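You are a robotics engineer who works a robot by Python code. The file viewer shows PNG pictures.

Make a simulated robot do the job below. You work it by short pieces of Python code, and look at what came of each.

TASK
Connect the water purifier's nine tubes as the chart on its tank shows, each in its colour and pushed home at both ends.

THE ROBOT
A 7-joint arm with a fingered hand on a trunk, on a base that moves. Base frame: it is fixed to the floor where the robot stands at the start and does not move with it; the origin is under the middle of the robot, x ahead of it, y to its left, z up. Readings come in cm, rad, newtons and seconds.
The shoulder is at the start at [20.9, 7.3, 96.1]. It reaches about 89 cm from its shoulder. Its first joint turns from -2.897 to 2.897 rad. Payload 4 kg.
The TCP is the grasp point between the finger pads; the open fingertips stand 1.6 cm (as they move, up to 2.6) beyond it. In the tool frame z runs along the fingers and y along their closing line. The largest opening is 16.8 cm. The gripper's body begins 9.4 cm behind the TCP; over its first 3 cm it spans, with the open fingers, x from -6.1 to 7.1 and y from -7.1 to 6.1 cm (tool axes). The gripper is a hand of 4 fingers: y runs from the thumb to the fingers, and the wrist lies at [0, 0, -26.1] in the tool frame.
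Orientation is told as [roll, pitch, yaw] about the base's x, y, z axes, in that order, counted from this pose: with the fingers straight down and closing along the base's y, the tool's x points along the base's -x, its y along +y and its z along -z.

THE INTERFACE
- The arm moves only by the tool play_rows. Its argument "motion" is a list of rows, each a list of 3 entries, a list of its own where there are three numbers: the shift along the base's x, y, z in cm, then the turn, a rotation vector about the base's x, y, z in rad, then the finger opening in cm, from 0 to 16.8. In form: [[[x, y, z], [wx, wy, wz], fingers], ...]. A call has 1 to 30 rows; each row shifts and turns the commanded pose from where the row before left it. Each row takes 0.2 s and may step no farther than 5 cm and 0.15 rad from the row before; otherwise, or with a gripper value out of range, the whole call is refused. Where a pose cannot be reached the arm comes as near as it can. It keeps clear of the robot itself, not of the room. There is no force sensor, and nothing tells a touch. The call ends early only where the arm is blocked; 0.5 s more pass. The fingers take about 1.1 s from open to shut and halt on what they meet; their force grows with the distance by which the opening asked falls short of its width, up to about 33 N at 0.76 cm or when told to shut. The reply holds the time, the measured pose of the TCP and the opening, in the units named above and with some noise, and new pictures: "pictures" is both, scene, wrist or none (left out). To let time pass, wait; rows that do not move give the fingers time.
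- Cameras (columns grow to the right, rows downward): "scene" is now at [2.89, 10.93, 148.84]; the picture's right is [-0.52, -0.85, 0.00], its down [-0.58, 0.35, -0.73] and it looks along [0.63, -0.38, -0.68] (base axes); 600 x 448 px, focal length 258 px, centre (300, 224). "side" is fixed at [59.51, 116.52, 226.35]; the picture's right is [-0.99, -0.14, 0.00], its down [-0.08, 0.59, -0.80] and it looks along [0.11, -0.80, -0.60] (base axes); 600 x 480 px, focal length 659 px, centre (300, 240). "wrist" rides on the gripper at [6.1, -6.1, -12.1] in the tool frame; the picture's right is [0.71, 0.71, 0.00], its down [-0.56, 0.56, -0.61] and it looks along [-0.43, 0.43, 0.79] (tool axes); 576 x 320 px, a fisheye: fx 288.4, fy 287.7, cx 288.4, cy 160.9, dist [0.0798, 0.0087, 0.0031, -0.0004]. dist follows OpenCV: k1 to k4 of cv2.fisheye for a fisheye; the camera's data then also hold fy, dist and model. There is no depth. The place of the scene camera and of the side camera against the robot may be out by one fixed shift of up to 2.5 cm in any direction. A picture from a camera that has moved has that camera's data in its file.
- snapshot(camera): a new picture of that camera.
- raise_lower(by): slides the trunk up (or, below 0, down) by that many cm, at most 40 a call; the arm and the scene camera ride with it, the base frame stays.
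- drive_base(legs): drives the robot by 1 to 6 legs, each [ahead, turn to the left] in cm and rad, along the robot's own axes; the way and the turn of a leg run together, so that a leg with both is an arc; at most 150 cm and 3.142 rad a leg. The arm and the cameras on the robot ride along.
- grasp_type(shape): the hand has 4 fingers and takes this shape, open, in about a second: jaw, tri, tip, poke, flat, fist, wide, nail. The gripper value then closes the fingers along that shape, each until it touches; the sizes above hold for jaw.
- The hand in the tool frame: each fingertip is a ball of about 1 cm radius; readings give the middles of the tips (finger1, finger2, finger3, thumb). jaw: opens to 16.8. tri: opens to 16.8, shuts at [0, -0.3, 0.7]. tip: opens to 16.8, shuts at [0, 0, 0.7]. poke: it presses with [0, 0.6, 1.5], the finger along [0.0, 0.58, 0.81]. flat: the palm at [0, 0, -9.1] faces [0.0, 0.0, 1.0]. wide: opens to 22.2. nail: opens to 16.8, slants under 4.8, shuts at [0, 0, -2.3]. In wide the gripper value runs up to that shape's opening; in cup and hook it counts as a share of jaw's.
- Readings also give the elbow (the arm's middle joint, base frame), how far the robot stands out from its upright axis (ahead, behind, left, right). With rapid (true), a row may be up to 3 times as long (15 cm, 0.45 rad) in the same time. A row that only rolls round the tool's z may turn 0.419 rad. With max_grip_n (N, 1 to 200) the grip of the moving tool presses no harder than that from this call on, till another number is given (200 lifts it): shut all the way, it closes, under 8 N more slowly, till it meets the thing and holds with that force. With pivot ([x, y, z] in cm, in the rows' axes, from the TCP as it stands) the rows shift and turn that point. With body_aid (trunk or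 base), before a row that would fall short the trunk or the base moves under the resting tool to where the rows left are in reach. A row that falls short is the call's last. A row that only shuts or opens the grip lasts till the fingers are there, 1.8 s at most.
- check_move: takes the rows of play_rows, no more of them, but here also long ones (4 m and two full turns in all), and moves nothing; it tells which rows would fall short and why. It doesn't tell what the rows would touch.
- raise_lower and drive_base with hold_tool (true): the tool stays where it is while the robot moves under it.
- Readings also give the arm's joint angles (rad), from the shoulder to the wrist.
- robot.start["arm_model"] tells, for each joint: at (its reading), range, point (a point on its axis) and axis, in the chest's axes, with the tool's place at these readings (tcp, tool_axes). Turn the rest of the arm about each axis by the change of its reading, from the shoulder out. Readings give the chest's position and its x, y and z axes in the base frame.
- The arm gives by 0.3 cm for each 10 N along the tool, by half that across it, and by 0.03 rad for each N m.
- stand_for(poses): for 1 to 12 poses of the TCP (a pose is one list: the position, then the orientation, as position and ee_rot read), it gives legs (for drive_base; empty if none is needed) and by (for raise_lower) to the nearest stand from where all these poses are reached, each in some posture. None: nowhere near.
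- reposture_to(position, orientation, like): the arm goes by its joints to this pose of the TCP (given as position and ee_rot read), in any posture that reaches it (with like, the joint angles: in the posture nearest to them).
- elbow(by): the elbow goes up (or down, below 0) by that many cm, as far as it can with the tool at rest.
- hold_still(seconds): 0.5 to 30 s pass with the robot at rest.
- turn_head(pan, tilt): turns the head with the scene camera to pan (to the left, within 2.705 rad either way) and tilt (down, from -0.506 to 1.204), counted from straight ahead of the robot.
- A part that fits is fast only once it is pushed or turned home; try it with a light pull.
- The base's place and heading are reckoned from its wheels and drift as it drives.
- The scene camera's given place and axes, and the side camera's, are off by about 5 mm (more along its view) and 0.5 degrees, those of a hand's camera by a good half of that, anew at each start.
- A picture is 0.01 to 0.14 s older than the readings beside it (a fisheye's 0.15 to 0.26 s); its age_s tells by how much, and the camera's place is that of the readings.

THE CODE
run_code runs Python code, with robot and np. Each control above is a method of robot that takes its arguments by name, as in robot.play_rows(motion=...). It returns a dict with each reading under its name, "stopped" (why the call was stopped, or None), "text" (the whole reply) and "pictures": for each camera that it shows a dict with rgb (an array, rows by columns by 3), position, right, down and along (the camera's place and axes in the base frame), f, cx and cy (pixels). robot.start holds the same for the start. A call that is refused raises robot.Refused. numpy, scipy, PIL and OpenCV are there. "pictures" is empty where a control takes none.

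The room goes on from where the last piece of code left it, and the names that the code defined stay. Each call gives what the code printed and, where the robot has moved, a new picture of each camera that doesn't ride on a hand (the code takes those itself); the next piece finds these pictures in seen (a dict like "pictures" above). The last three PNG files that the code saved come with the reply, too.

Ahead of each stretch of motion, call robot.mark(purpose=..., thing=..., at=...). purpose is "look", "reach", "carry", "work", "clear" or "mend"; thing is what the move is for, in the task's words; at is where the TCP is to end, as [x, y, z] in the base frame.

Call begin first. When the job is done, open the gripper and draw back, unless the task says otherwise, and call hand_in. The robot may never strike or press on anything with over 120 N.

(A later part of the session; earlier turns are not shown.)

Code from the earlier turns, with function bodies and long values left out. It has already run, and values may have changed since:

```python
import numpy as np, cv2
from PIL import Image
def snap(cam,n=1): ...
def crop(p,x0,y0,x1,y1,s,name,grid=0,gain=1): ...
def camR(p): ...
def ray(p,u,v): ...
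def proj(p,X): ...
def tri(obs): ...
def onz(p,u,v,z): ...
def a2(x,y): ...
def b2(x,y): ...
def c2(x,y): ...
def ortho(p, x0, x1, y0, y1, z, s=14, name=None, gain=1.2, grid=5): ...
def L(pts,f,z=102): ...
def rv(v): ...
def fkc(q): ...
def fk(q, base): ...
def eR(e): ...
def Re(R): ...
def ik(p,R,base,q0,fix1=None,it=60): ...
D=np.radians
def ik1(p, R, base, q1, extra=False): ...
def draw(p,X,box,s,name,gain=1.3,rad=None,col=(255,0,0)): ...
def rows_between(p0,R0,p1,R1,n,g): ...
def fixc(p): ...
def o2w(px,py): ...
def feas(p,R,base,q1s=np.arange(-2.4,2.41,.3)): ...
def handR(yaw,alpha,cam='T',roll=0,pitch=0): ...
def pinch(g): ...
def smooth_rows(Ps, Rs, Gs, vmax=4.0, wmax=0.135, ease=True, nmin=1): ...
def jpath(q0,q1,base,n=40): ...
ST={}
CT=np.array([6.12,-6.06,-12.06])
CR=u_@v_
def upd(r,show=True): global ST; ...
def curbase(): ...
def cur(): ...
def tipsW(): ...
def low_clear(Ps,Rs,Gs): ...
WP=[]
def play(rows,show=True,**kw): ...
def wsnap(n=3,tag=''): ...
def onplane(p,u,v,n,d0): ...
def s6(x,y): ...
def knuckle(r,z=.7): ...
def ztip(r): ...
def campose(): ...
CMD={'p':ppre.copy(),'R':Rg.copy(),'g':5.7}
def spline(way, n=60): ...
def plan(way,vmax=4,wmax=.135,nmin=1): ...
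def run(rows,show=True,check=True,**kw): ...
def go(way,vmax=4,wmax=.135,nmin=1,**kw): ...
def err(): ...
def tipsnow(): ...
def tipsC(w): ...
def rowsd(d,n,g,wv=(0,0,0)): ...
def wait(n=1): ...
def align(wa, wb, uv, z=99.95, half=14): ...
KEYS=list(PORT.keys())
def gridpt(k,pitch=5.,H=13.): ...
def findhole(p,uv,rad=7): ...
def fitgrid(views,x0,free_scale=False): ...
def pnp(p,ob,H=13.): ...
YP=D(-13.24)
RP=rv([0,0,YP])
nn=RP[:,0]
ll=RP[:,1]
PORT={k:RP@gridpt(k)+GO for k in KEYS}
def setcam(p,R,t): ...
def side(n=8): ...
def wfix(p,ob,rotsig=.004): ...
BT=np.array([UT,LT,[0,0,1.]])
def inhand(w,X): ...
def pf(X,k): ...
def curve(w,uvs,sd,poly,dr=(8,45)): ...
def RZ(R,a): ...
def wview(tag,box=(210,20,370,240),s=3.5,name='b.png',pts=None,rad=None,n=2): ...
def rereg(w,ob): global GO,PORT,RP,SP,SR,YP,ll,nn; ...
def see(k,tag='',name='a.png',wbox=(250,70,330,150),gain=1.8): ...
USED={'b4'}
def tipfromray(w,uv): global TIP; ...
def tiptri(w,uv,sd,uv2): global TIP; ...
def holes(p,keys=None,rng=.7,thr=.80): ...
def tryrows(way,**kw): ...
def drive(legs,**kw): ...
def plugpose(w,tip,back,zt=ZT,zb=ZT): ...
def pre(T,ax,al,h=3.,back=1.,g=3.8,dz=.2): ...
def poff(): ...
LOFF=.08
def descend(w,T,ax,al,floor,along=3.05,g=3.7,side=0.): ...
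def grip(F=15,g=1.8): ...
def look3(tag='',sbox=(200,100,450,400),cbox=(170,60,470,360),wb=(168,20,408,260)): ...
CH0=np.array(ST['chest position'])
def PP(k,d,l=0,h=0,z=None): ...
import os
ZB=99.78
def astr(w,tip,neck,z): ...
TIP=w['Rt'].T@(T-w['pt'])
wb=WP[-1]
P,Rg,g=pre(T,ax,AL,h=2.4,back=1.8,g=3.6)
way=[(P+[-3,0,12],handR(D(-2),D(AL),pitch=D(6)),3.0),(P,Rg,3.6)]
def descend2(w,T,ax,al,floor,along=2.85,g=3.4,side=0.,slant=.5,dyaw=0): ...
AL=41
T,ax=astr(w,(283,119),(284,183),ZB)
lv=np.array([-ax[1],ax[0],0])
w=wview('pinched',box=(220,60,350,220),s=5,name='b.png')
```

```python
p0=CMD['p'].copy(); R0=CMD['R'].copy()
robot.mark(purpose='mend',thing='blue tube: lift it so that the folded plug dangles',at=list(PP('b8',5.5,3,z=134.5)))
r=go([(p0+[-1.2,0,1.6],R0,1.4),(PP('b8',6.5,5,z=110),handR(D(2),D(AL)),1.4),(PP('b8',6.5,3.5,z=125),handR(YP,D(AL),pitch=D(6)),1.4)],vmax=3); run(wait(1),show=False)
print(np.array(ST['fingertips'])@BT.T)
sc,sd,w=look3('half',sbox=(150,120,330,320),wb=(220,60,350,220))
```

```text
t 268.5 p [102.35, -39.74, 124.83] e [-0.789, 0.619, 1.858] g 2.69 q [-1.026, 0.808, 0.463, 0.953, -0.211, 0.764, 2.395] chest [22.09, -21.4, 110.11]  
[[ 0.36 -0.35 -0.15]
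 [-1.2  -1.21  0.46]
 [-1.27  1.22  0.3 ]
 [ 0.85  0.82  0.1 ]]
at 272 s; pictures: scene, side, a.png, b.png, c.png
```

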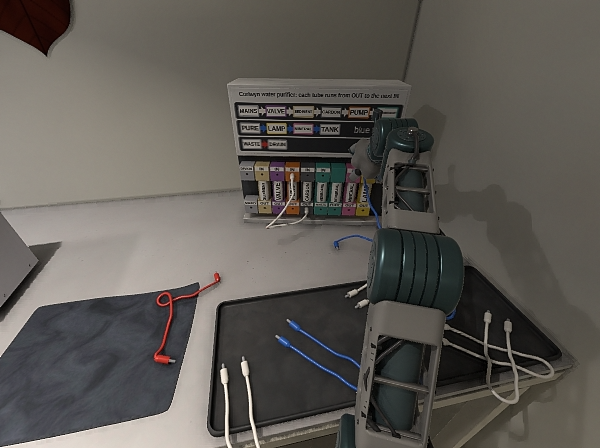

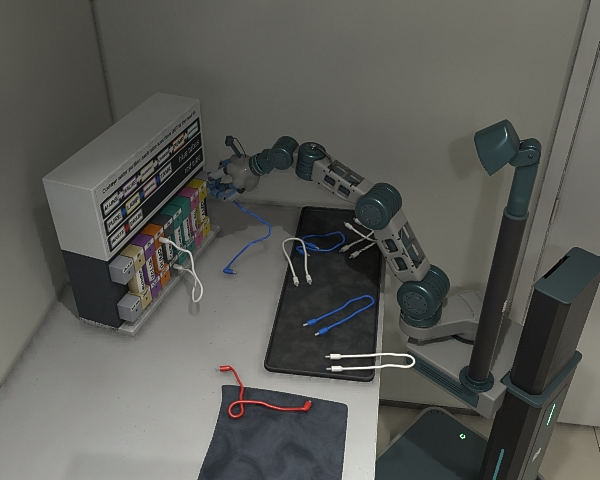

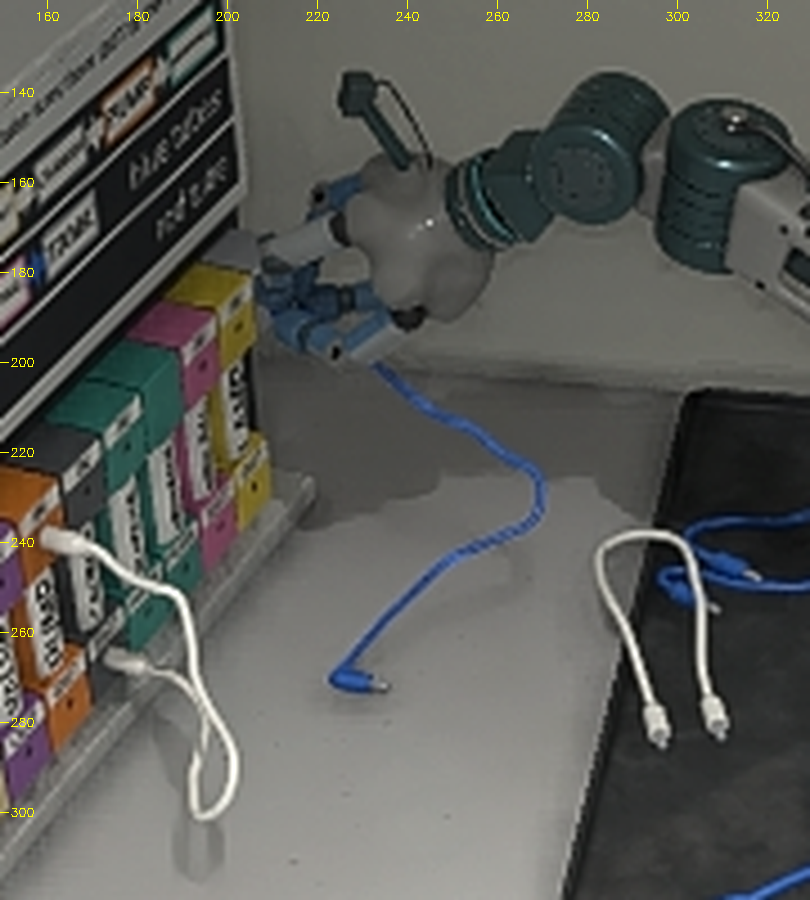

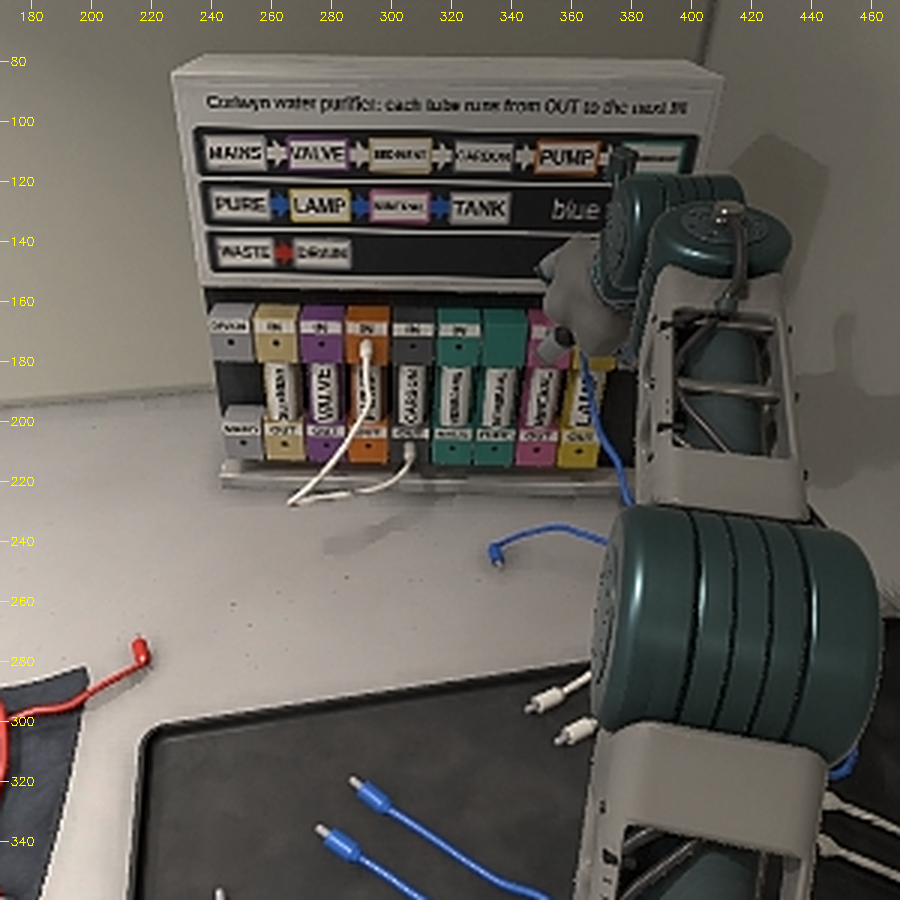

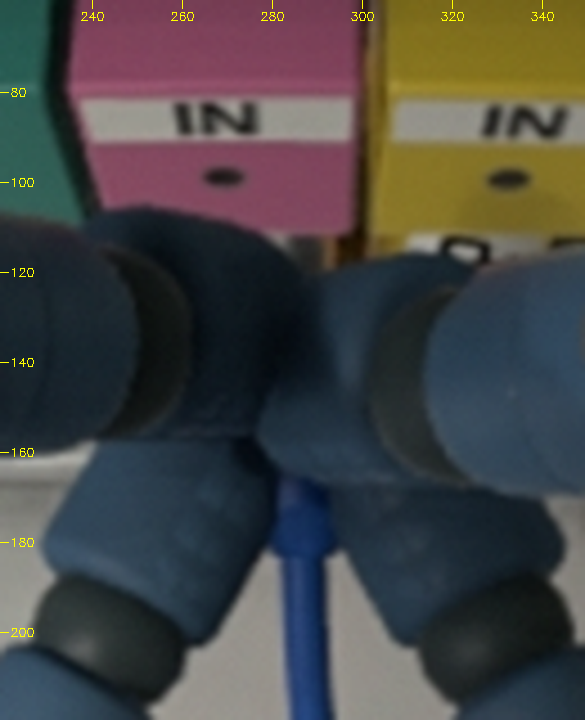

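```python
way=[(PP('b8',5,-1,z=133.5),handR(YP,D(AL),pitch=D(16)),1.4)]
print(tryrows(way))
r=go(way,vmax=2.0); run(wait(3),show=False); print(np.array(ST['fingertips'])@BT.T)
sc,sd,w=look3('hang',sbox=(150,100,330,300),wb=(220,60,350,220))
```

```text
(4, 'every row is in reach')
t 275.4 p [102.65, -44.28, 133.5] e [-0.986, 0.695, 1.734] g 2.65 q [-0.866, 0.726, 0.475, 0.754, -0.332, 0.766, 2.477] chest [22.06, -21.36, 110.15]  
[[ 0.36 -0.35 -0.15]
 [-1.2  -1.21  0.46]
 [-1.27  1.22  0.3 ]
 [ 0.8   0.8   0.06]]
at 279 s; pictures: scene, side, a.png, b.png, c.png
```

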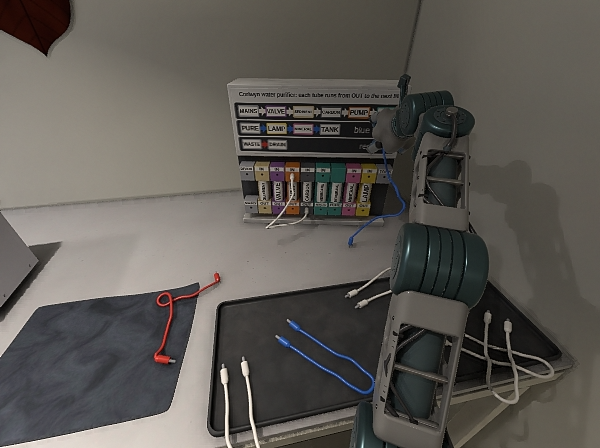

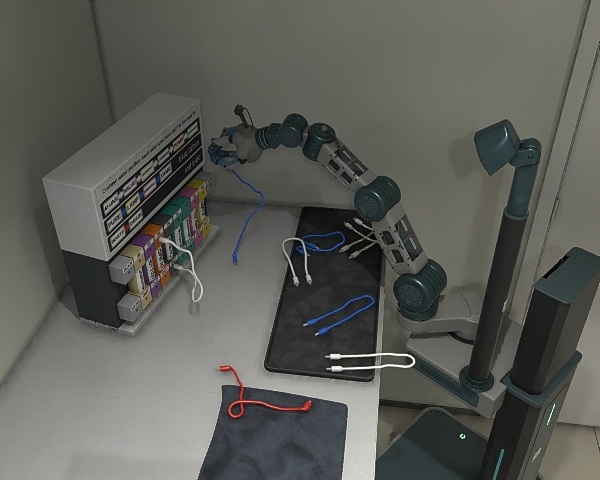

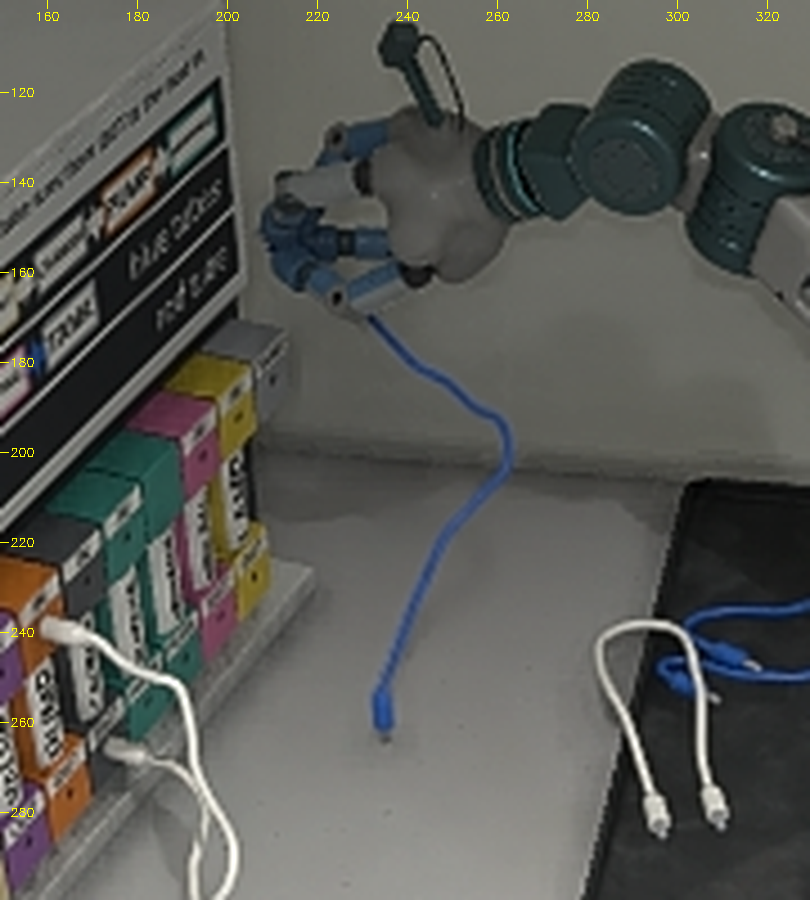

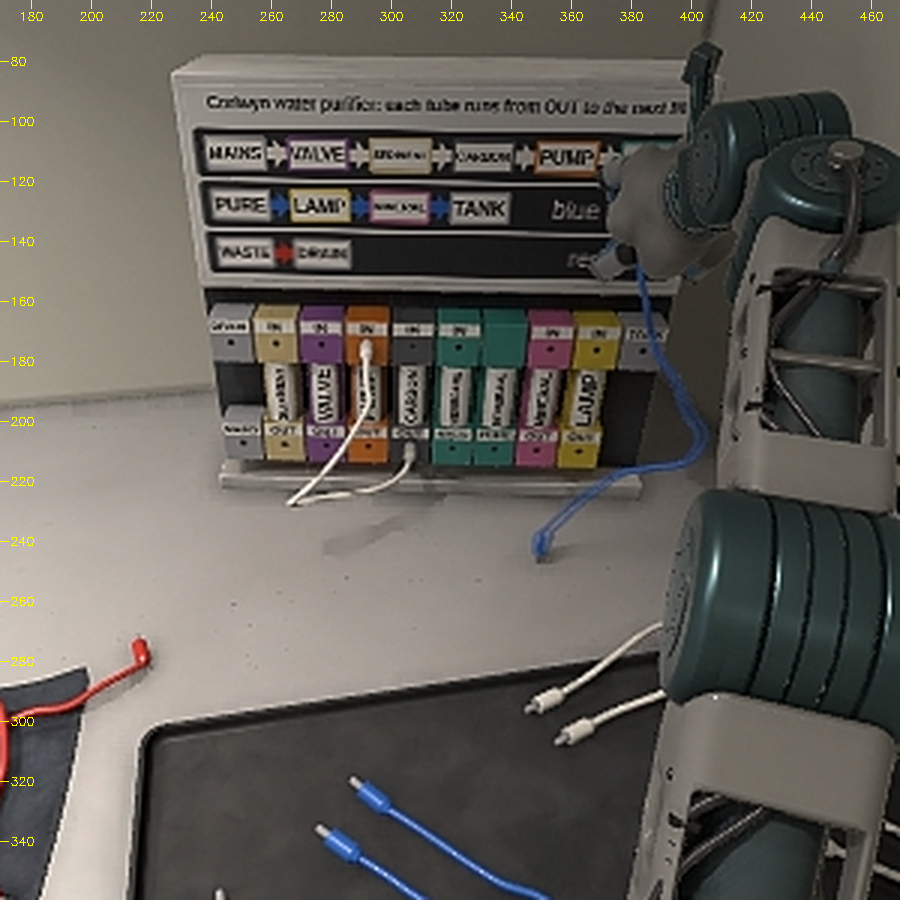

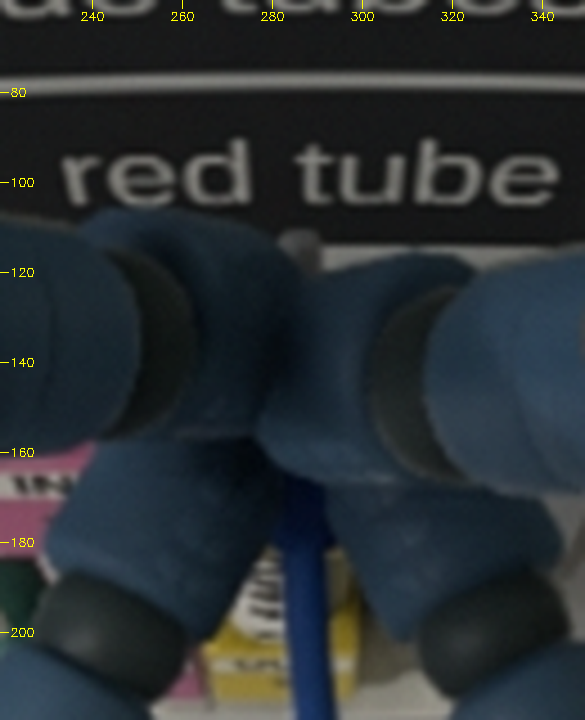

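```python
X,e=tri([(sd,235,263.5),(sc,350,246)]); print(X,e,pf(X,'b7'))
robot.mark(purpose='carry',thing='blue tube: lay its free plug down before the purifier',at=list(PP('b8',10.5,-1,z=123)))
way=[(PP('b8',7.5,-1,z=131.5),handR(YP,D(AL),pitch=D(14)),1.4),(PP('b8',10.5,-1,z=123),handR(YP,D(AL),pitch=D(6)),1.4)]
r=go(way,vmax=1.5); run(wait(2),show=False); print(np.array(ST['fingertips'])@BT.T)
sc,sd,w=look3('laid',sbox=(150,120,330,320),wb=(220,60,350,220))
```

```text
[ 97.28 -34.76 101.37] [0.67, 0.67] [-12.55   1.91  -4.68]
t 281.3 p [97.42, -43.11, 123.03] e [-0.792, 0.619, 1.857] g 2.53 q [-1.117, 1.077, 0.356, 1.187, -0.375, 0.634, 2.367] chest [21.97, -21.36, 110.18]  
[[ 0.36 -0.35 -0.15]
 [-1.2  -1.21  0.46]
 [-1.15  1.17  0.4 ]
 [ 0.87  0.8   0.13]]
at 284 s; pictures: scene, side, a.png, b.png, c.png
```

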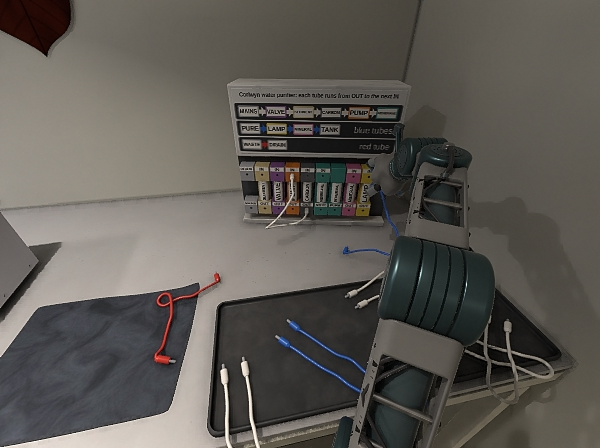

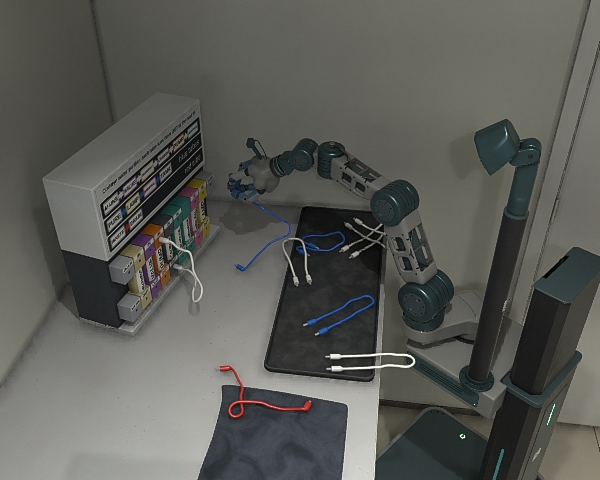

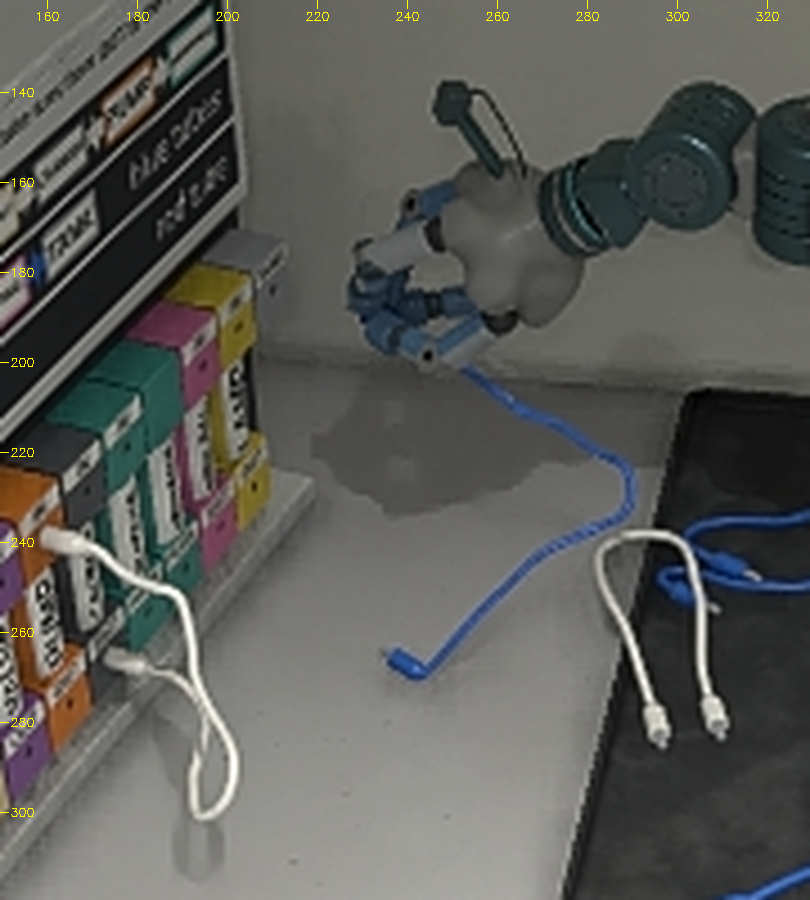

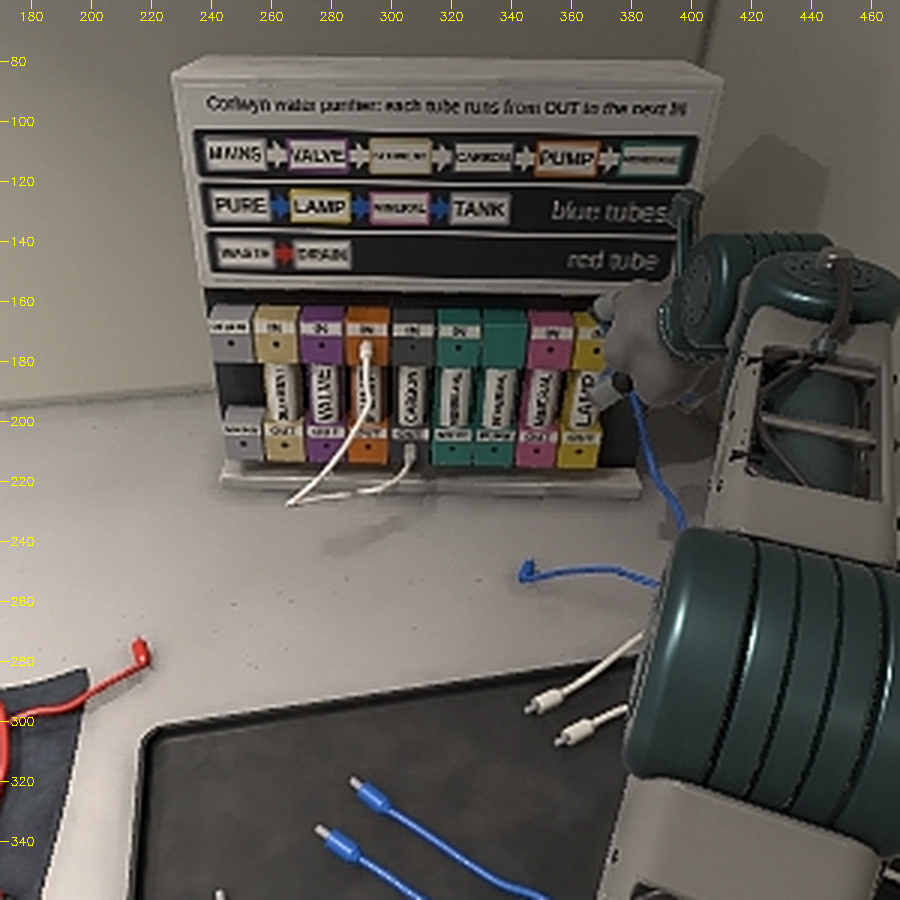

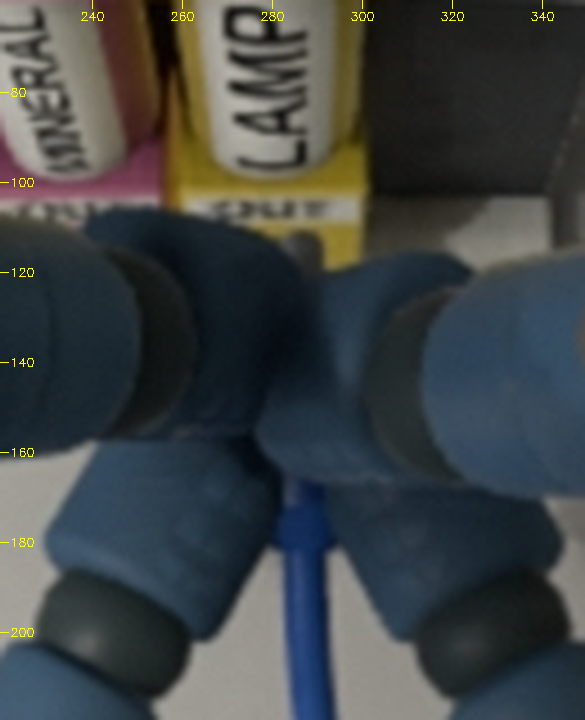

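```python
X=tipfromray(w,(286,115.3)); print(BT@TIP)
def atport(k,d,R,l=0,h=0): return PORT[k]-d*nn+l*ll+[0,0,h]-R@TIP
Rp=handR(YP,D(AL),pitch=D(-1))
P1=atport('b8',2.0,Rp)
robot.mark(purpose='carry',thing='blue tube into LAMP OUT',at=list(atport('b8',-1,Rp)))
way=[(PP('b8',10.3,-.6,z=113),handR(YP,D(AL)),1.4),(atport('b8',4.6,Rp,h=.5),Rp,1.4),(P1,Rp,1.4)]
r=go(way,vmax=2.6); run(wait(1),show=False); print(np.array(ST['fingertips'])@BT.T)
w,sd=see('b8','pre b8')
crop(sd,170,190,310,310,7,'b.png',10,1.2)
```

```text
[0.42 0.08 2.82]
t 286.8 p [103.55, -43.64, 107.53] e [-0.666, 0.551, 1.926] g 2.41 q [-1.054, 0.901, 0.661, 1.161, -0.215, 0.489, 2.288] chest [21.96, -21.32, 110.18]  
[[ 0.36 -0.35 -0.15]
 [-0.81 -0.8   0.23]
 [-0.98  1.05  0.37]
 [ 0.87  0.8   0.13]]
pre b8 ['b5', 'b6', 'b7', 'b8'] res 0.03 tip [-1.91  0.12 -0.03] off cmd [ 0.09  0.11 -0.03] chest [-0.04 -0.04  0.11] [[0.5, -0.01, -0.15], [-0.01, 1.14, 0.23], [-1.44, -0.05, 0.37], [0.05, -1.18, 0.13]]
at 290 s; pictures: scene, side, a.png, b.png
```

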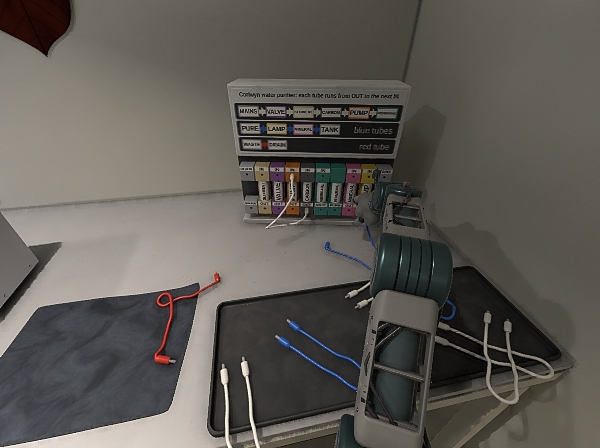

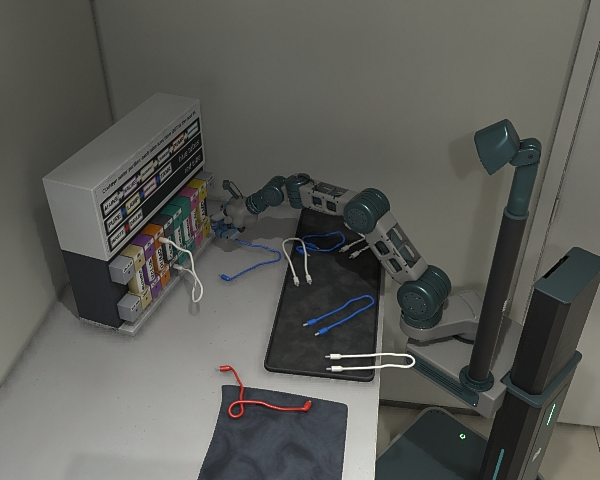

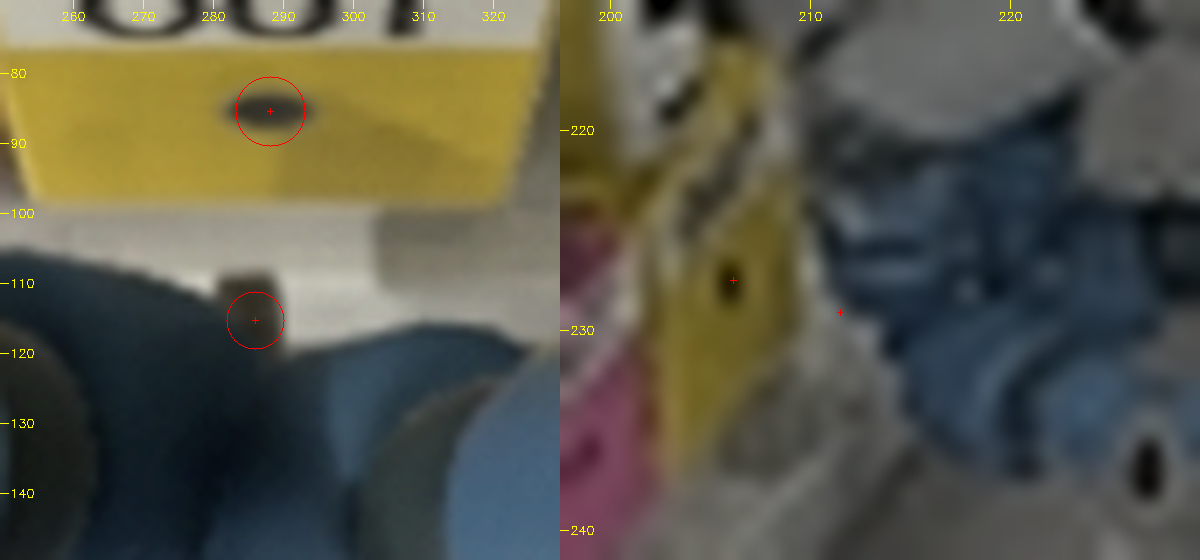

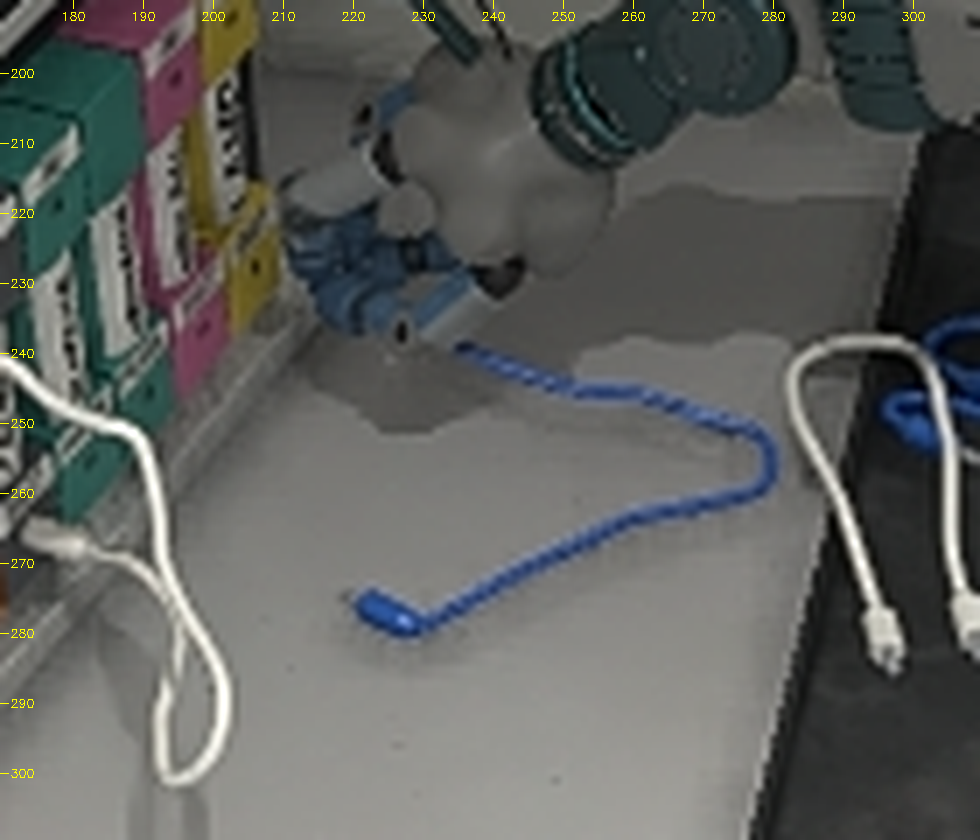

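```python
ims=[]
for p in WP[-4:]:
    crop(p,250,95,325,225,4.5,'_t.png',10,2.4); im=np.array(Image.open('_t.png')); cv2.putText(im,p['tag'],(100,570),0,.7,(255,255,255),2); ims.append(im)
Image.fromarray(np.hstack(ims)).save('b.png'); os.remove('_t.png')
```

```text
at 290 s; pictures: b.png
```

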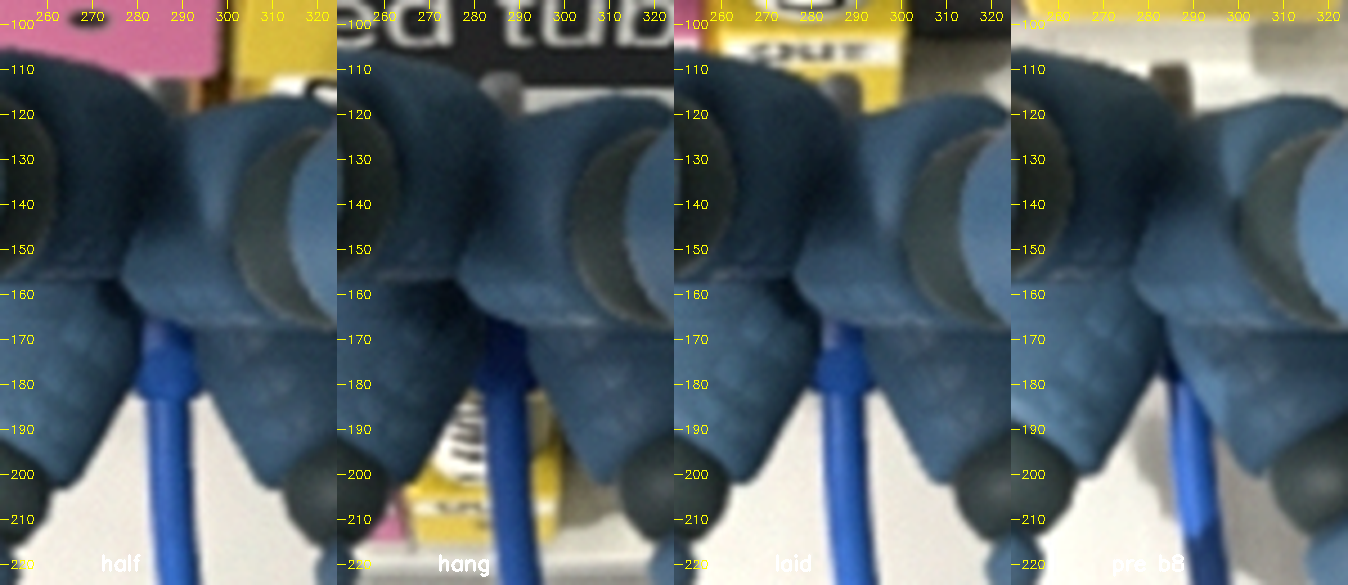

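```python
X0=w['pt']+w['Rt']@TIP; X=onz(w,285,112.8,X0[2]-.2); TIP=w['Rt'].T@(X-w['pt']); e=pf(X,'b8'); print(e)
d=RP@(np.array([-.62,0,0])-e)
r=run(rowsd(d,2,1.4)+wait(1),show=False,check=False,max_grip_n=14)
def see2(k,tag='',ns=4,wbox=(250,70,330,150),gain=1.8,name='a.png'):
    w=snap('wrist',1); sd=side(ns); w=snap('wrist',1); w['st']={k_:v for k_,v in ST.items() if k_ not in('pictures','text')}; w['tag']=tag
    w['Rt']=camR(w)@CR.T; u_,_,v_=np.linalg.svd(w['Rt']); w['Rt']=u_@v_; w['pt']=w['position']-w['Rt']@CT; WP.append(w)
    ob=holes(w,[x for x in KEYS if x not in USED and x[0]==k[0] and abs(int(x[1])-int(k[1]))<=3])
    if len(ob)>=2: w=wfix(w,ob)
    Xp=w['pt']+w['Rt']@TIP; print(tag,list(ob),'res',round(w.get('res',-1),2),'tip',pf(Xp,k),'off cmd',RP.T@(w['pt']-CMD['p']),'chest',RP.T@(np.array(ST['chest position'])-CH0),'g',ST['gripper_width'],(np.array(ST['fingertips'])@BT.T).round(2).tolist())
    draw(w,[Xp,PORT[k]],wbox,560/(wbox[3]-wbox[1]),'_1.png',gain,rad=[.25,.31])
    u=np.round(proj(sd,PORT[k])).astype(int); draw(sd,[Xp,PORT[k]],(u[0]-8,u[1]-14,u[0]+24,u[1]+14),20,'_2.png',1.5)
    Image.fromarray(np.hstack([np.array(Image.open('_1.png')),np.array(Image.open('_2.png'))])).save(name); os.remove('_1.png'); os.remove('_2.png')
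    return w,sd
w,sd=see2('b8','near b8',wbox=(240,90,340,190))
```

```text
[-1.68  0.18 -0.23]
near b8 ['b6', 'b8'] res 0.01 tip [-0.65 -0.06  0.  ] off cmd [ 0.07  0.06 -0.02] chest [ 0.08  0.01 -0.04] g 1.81 [[0.88, -0.91, 0.39], [-1.04, -1.01, 0.49], [-0.92, 0.91, 0.41], [1.16, 1.16, 0.53]]
at 293 s; pictures: scene, side, a.png
```

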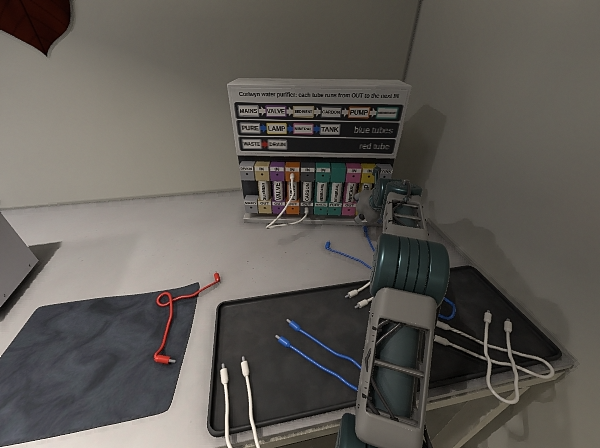

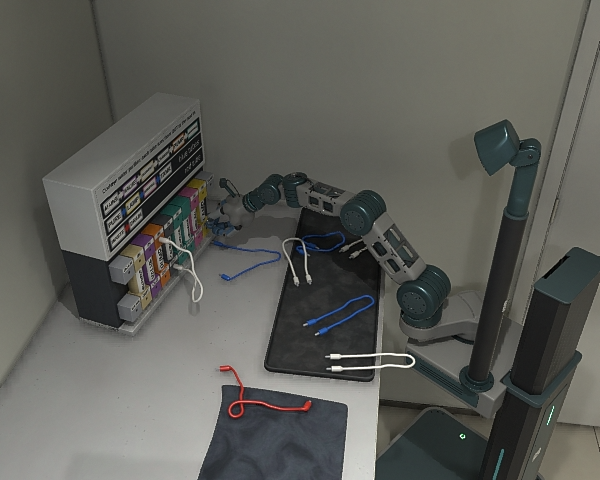

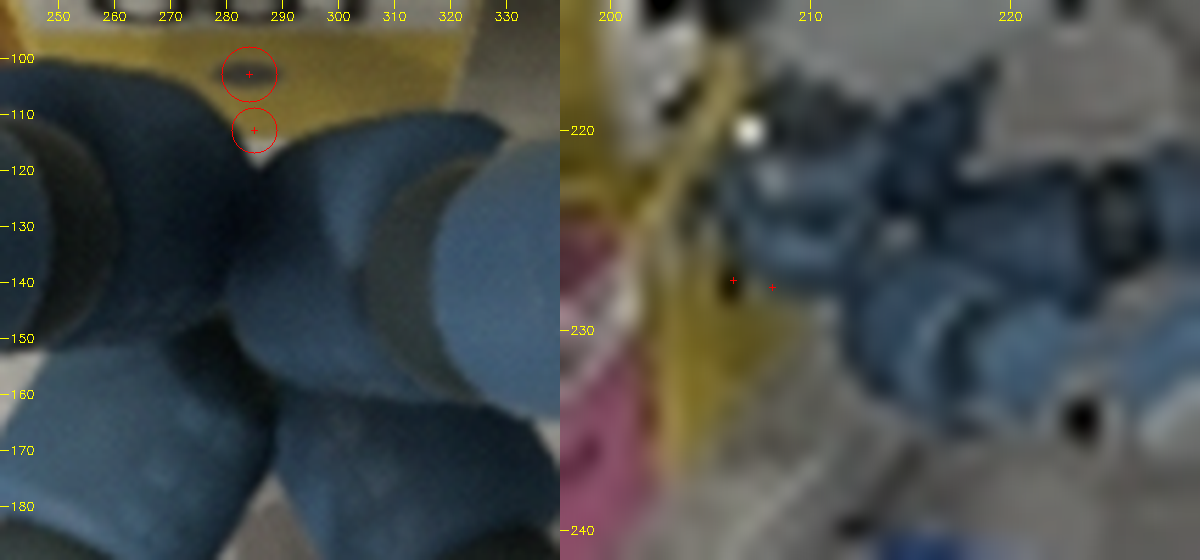

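```python
sd=side(8); w=wsnap(2,'after drop')
ortho(sd,80,115,-58,-20,ZB,24,'a.png')
crop(w,120,60,460,320,3.5,'b.png',20,1.6)
```

```text
at 293 s; pictures: a.png, b.png
```

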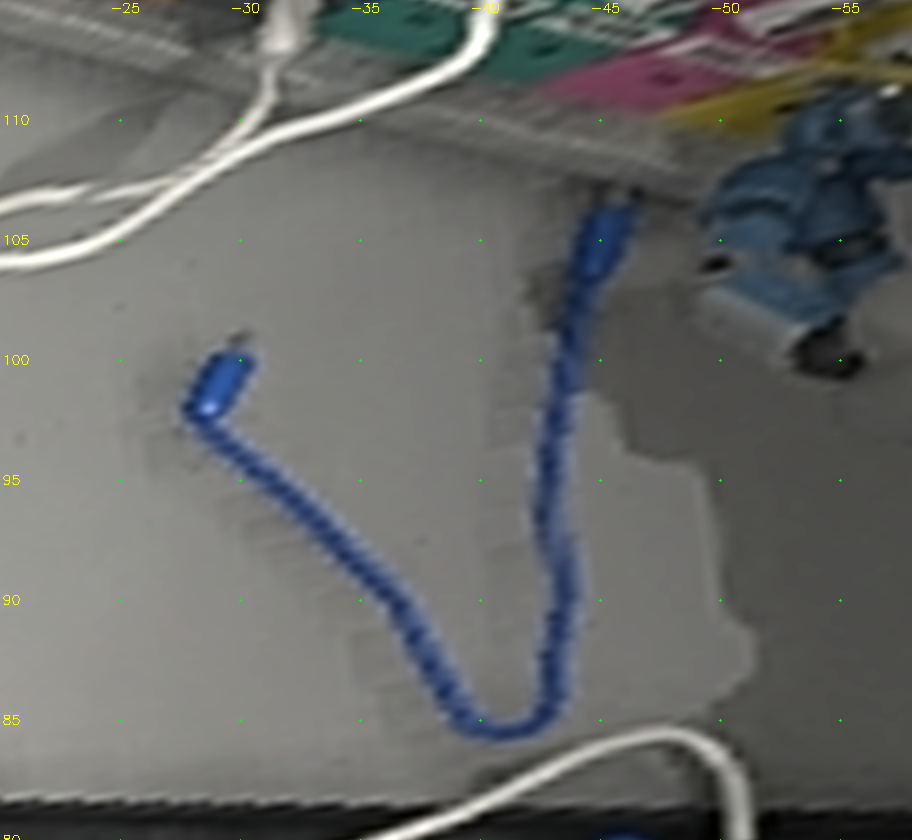

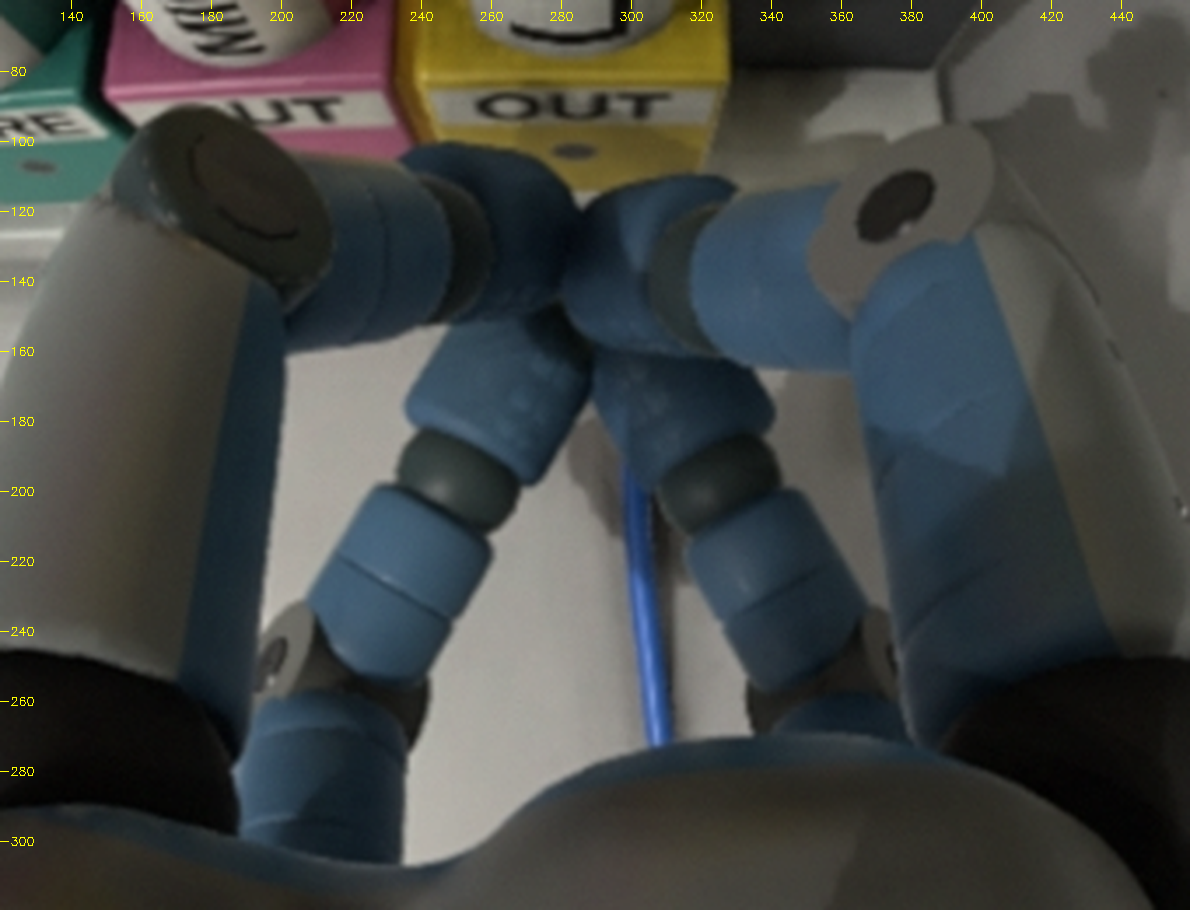

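```python
T=np.array([107.1,-45.7,ZB]); ax=np.array([np.cos(D(-20)),np.sin(D(-20)),0]); print(pf(T,'b8'))
AL=38; LOFF=-.07
P,Rg,g=pre(T,ax,AL,h=2.2,back=1.8,g=3.5)
way=[(CMD['p']-1.4*nn+[0,0,-1],CMD['R'],2.6),(P,Rg,3.5)]
robot.mark(purpose='mend',thing='blue tube: take up its plug again',at=list(P))
r=go(way,vmax=1.6,max_grip_n=15); run(wait(1),show=False)
w=wview('over',box=(220,40,350,220),s=5,name='b.png',pts=[T])
```

```text
[-0.44 -1.42 -6.27]
t 294.7 p [102.98, -44.33, 104.04] e [-0.735, 0.595, 1.78] g 3.54 q [-1.189, 1.021, 0.703, 1.265, -0.105, 0.265, 2.302] chest [22.09, -21.29, 110.03]
at 295 s; pictures: scene, side, b.png
```

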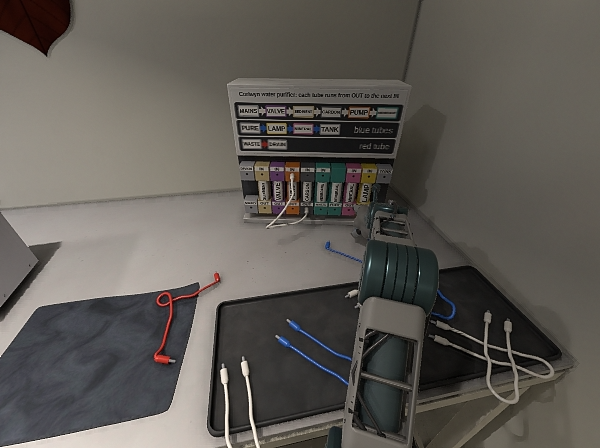

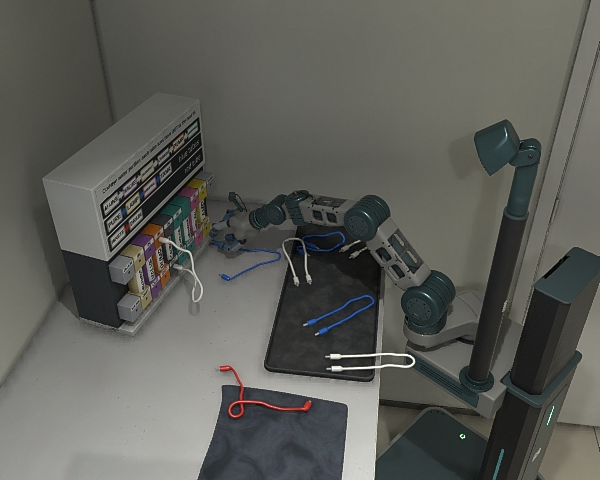

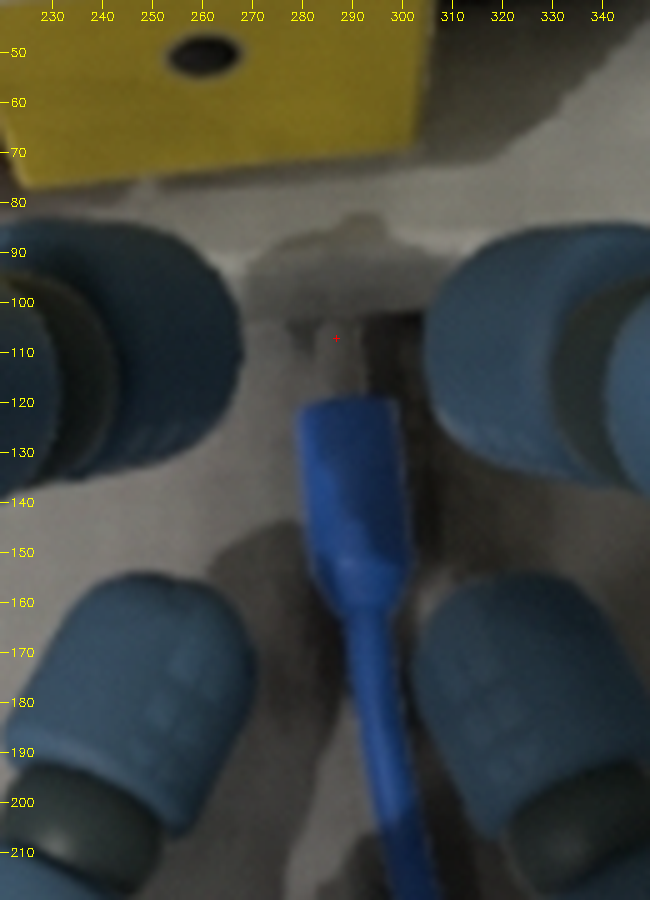

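```python
T,ax=plugpose(w,(287.5,106.5),(293,162),ZB,ZB); print(pf(T,'b8'))
r=descend2(w,T,ax,AL,99.05,along=2.85,g=3.4,slant=.7)
run(wait(1),show=False)
w=wview('astride',box=(220,60,350,220),s=5,name='b.png'); print(tipsC(w),np.array(ST['fingertips'])@BT.T)
```

```text
tip [107.14 -45.77  99.78] len 4.01 heading -14.6
[-0.39 -1.47 -6.27]
[[106.   -47.47 103.01]
 [103.76 -46.88 100.12]
 [104.73 -43.37 100.13]
 [106.96 -43.85 103.01]] [[ 1.86 -1.83  0.61]
 [-1.84 -1.81  0.57]
 [-1.8   1.82  0.61]
 [ 1.88  1.92  0.63]]
at 297 s; pictures: scene, side, b.png
```

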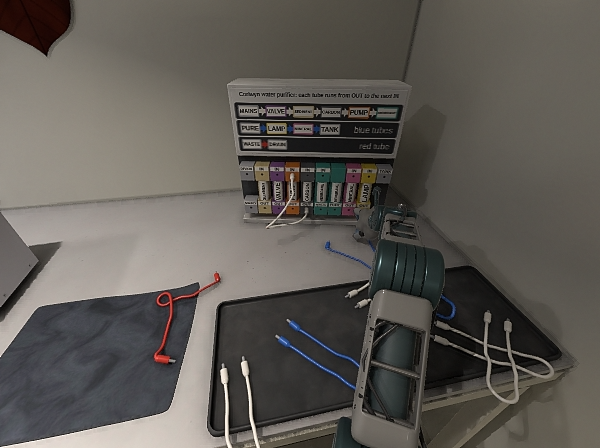

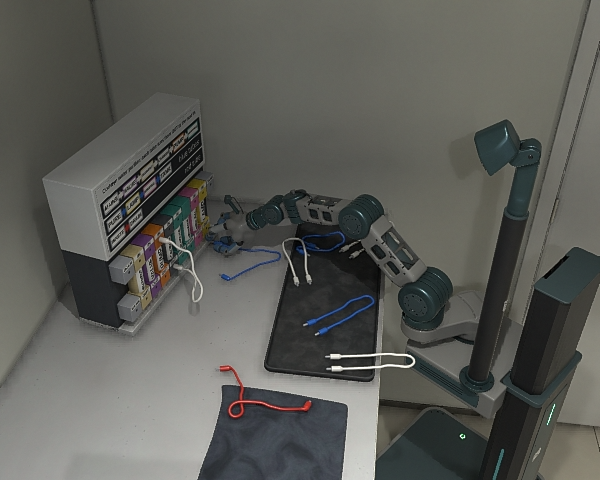

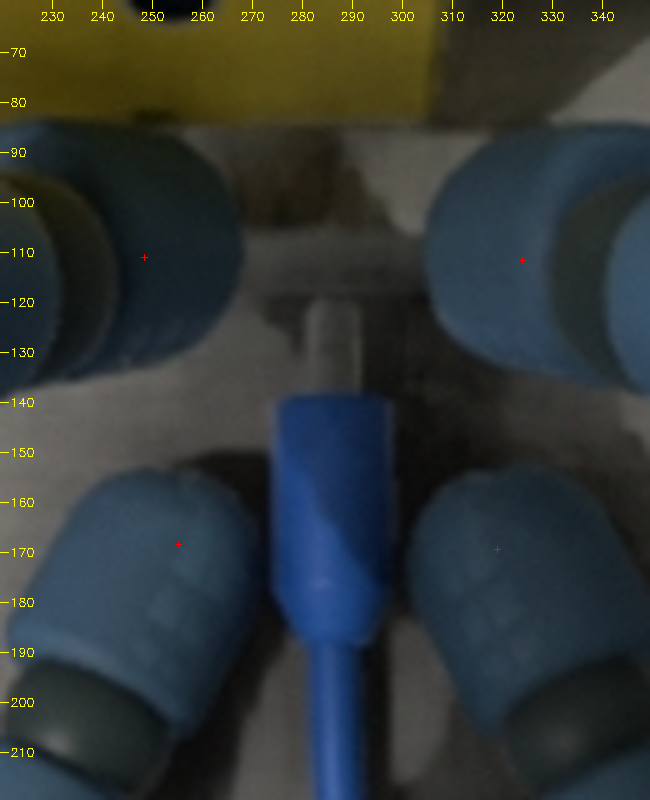

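```python
T,ax=astr(w,(286.5,123.5),(286.5,188),ZB)
def wq(tag):
    w=snap('wrist',1); w['st']={k_:v for k_,v in ST.items() if k_ not in('pictures','text')}; w['tag']=tag
    w['Rt']=camR(w)@CR.T; u_,_,v_=np.linalg.svd(w['Rt']); w['Rt']=u_@v_; w['pt']=w['position']-w['Rt']@CT; WP.append(w); return w
def close(T,ax,F=10,g=1.6,adv=0.,dz=.5):
    global TIP,wp
    r=run(rowsd(adv*ax+[0,0,-dz*.6],1,2.95)+rowsd([0,0,-dz*.4],1,g)+rowsd([0,0,0],2,g),max_grip_n=F,show=False,check=False)
    wp=wq('pinched'); f=np.array(ST['fingertips']); m=(f[1]+f[2])/2; Rt=wp['Rt']
    axh=Rt.T@ax; up=Rt.T@np.array([0,0,1.]); al=(T-(wp['pt']+Rt@m))@ax
    TIP=m+al*axh-.3*up; print('along',round(al,2),'h',round((wp['pt']+Rt@m)[2]-T[2],2),'g',ST['gripper_width'],(f@BT.T).round(2).tolist(),'TIP',BT@TIP,proj(wp,wp['pt']+Rt@TIP))
    return axh
AXH=close(T,ax,F=11,g=1.6,adv=-.08)
Rp=handR(YP,D(AL),roll=D(12))
p0=CMD['p'].copy(); g=CMD['g']
robot.mark(purpose='carry',thing='blue tube into LAMP OUT',at=list(atport('b8',-1,Rp)))
way=[(p0-.7*nn+[0,0,2.2],CMD['R'],g),(atport('b8',1.5,Rp,h=-.6),Rp,g),(atport('b8',.85,Rp),Rp,g)]
r=run(plan(way,2.0)+wait(1),show=False)
w,sd=see2('b8','near b8',wbox=(240,90,340,190))
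crop(wp,240,90,340,190,5.6,'b.png',10,1.8)
```

```text
tip [107.07 -45.81  99.78] len 3.95 heading -14.3
along 2.9 lat 0.04 h 0.35
along 2.94 h 0.26 g 3.07 [[0.83, -0.65, -0.04], [-1.32, -1.38, 0.39], [-1.32, 1.29, 0.39], [1.12, 1.15, 0.25]] TIP [ 0.26 -0.04  2.89] [287.94 117.03]
near b8 ['b8'] res -1 tip [-0.75 -0.2   0.08] off cmd [ 0.09 -0.21  0.08] chest [ 0.07 -0.   -0.04] g 3.09 [[0.86, -0.8, 0.02], [-1.32, -1.38, 0.39], [-1.32, 1.29, 0.39], [1.12, 1.15, 0.25]]
at 301 s; pictures: scene, side, a.png, b.png
```

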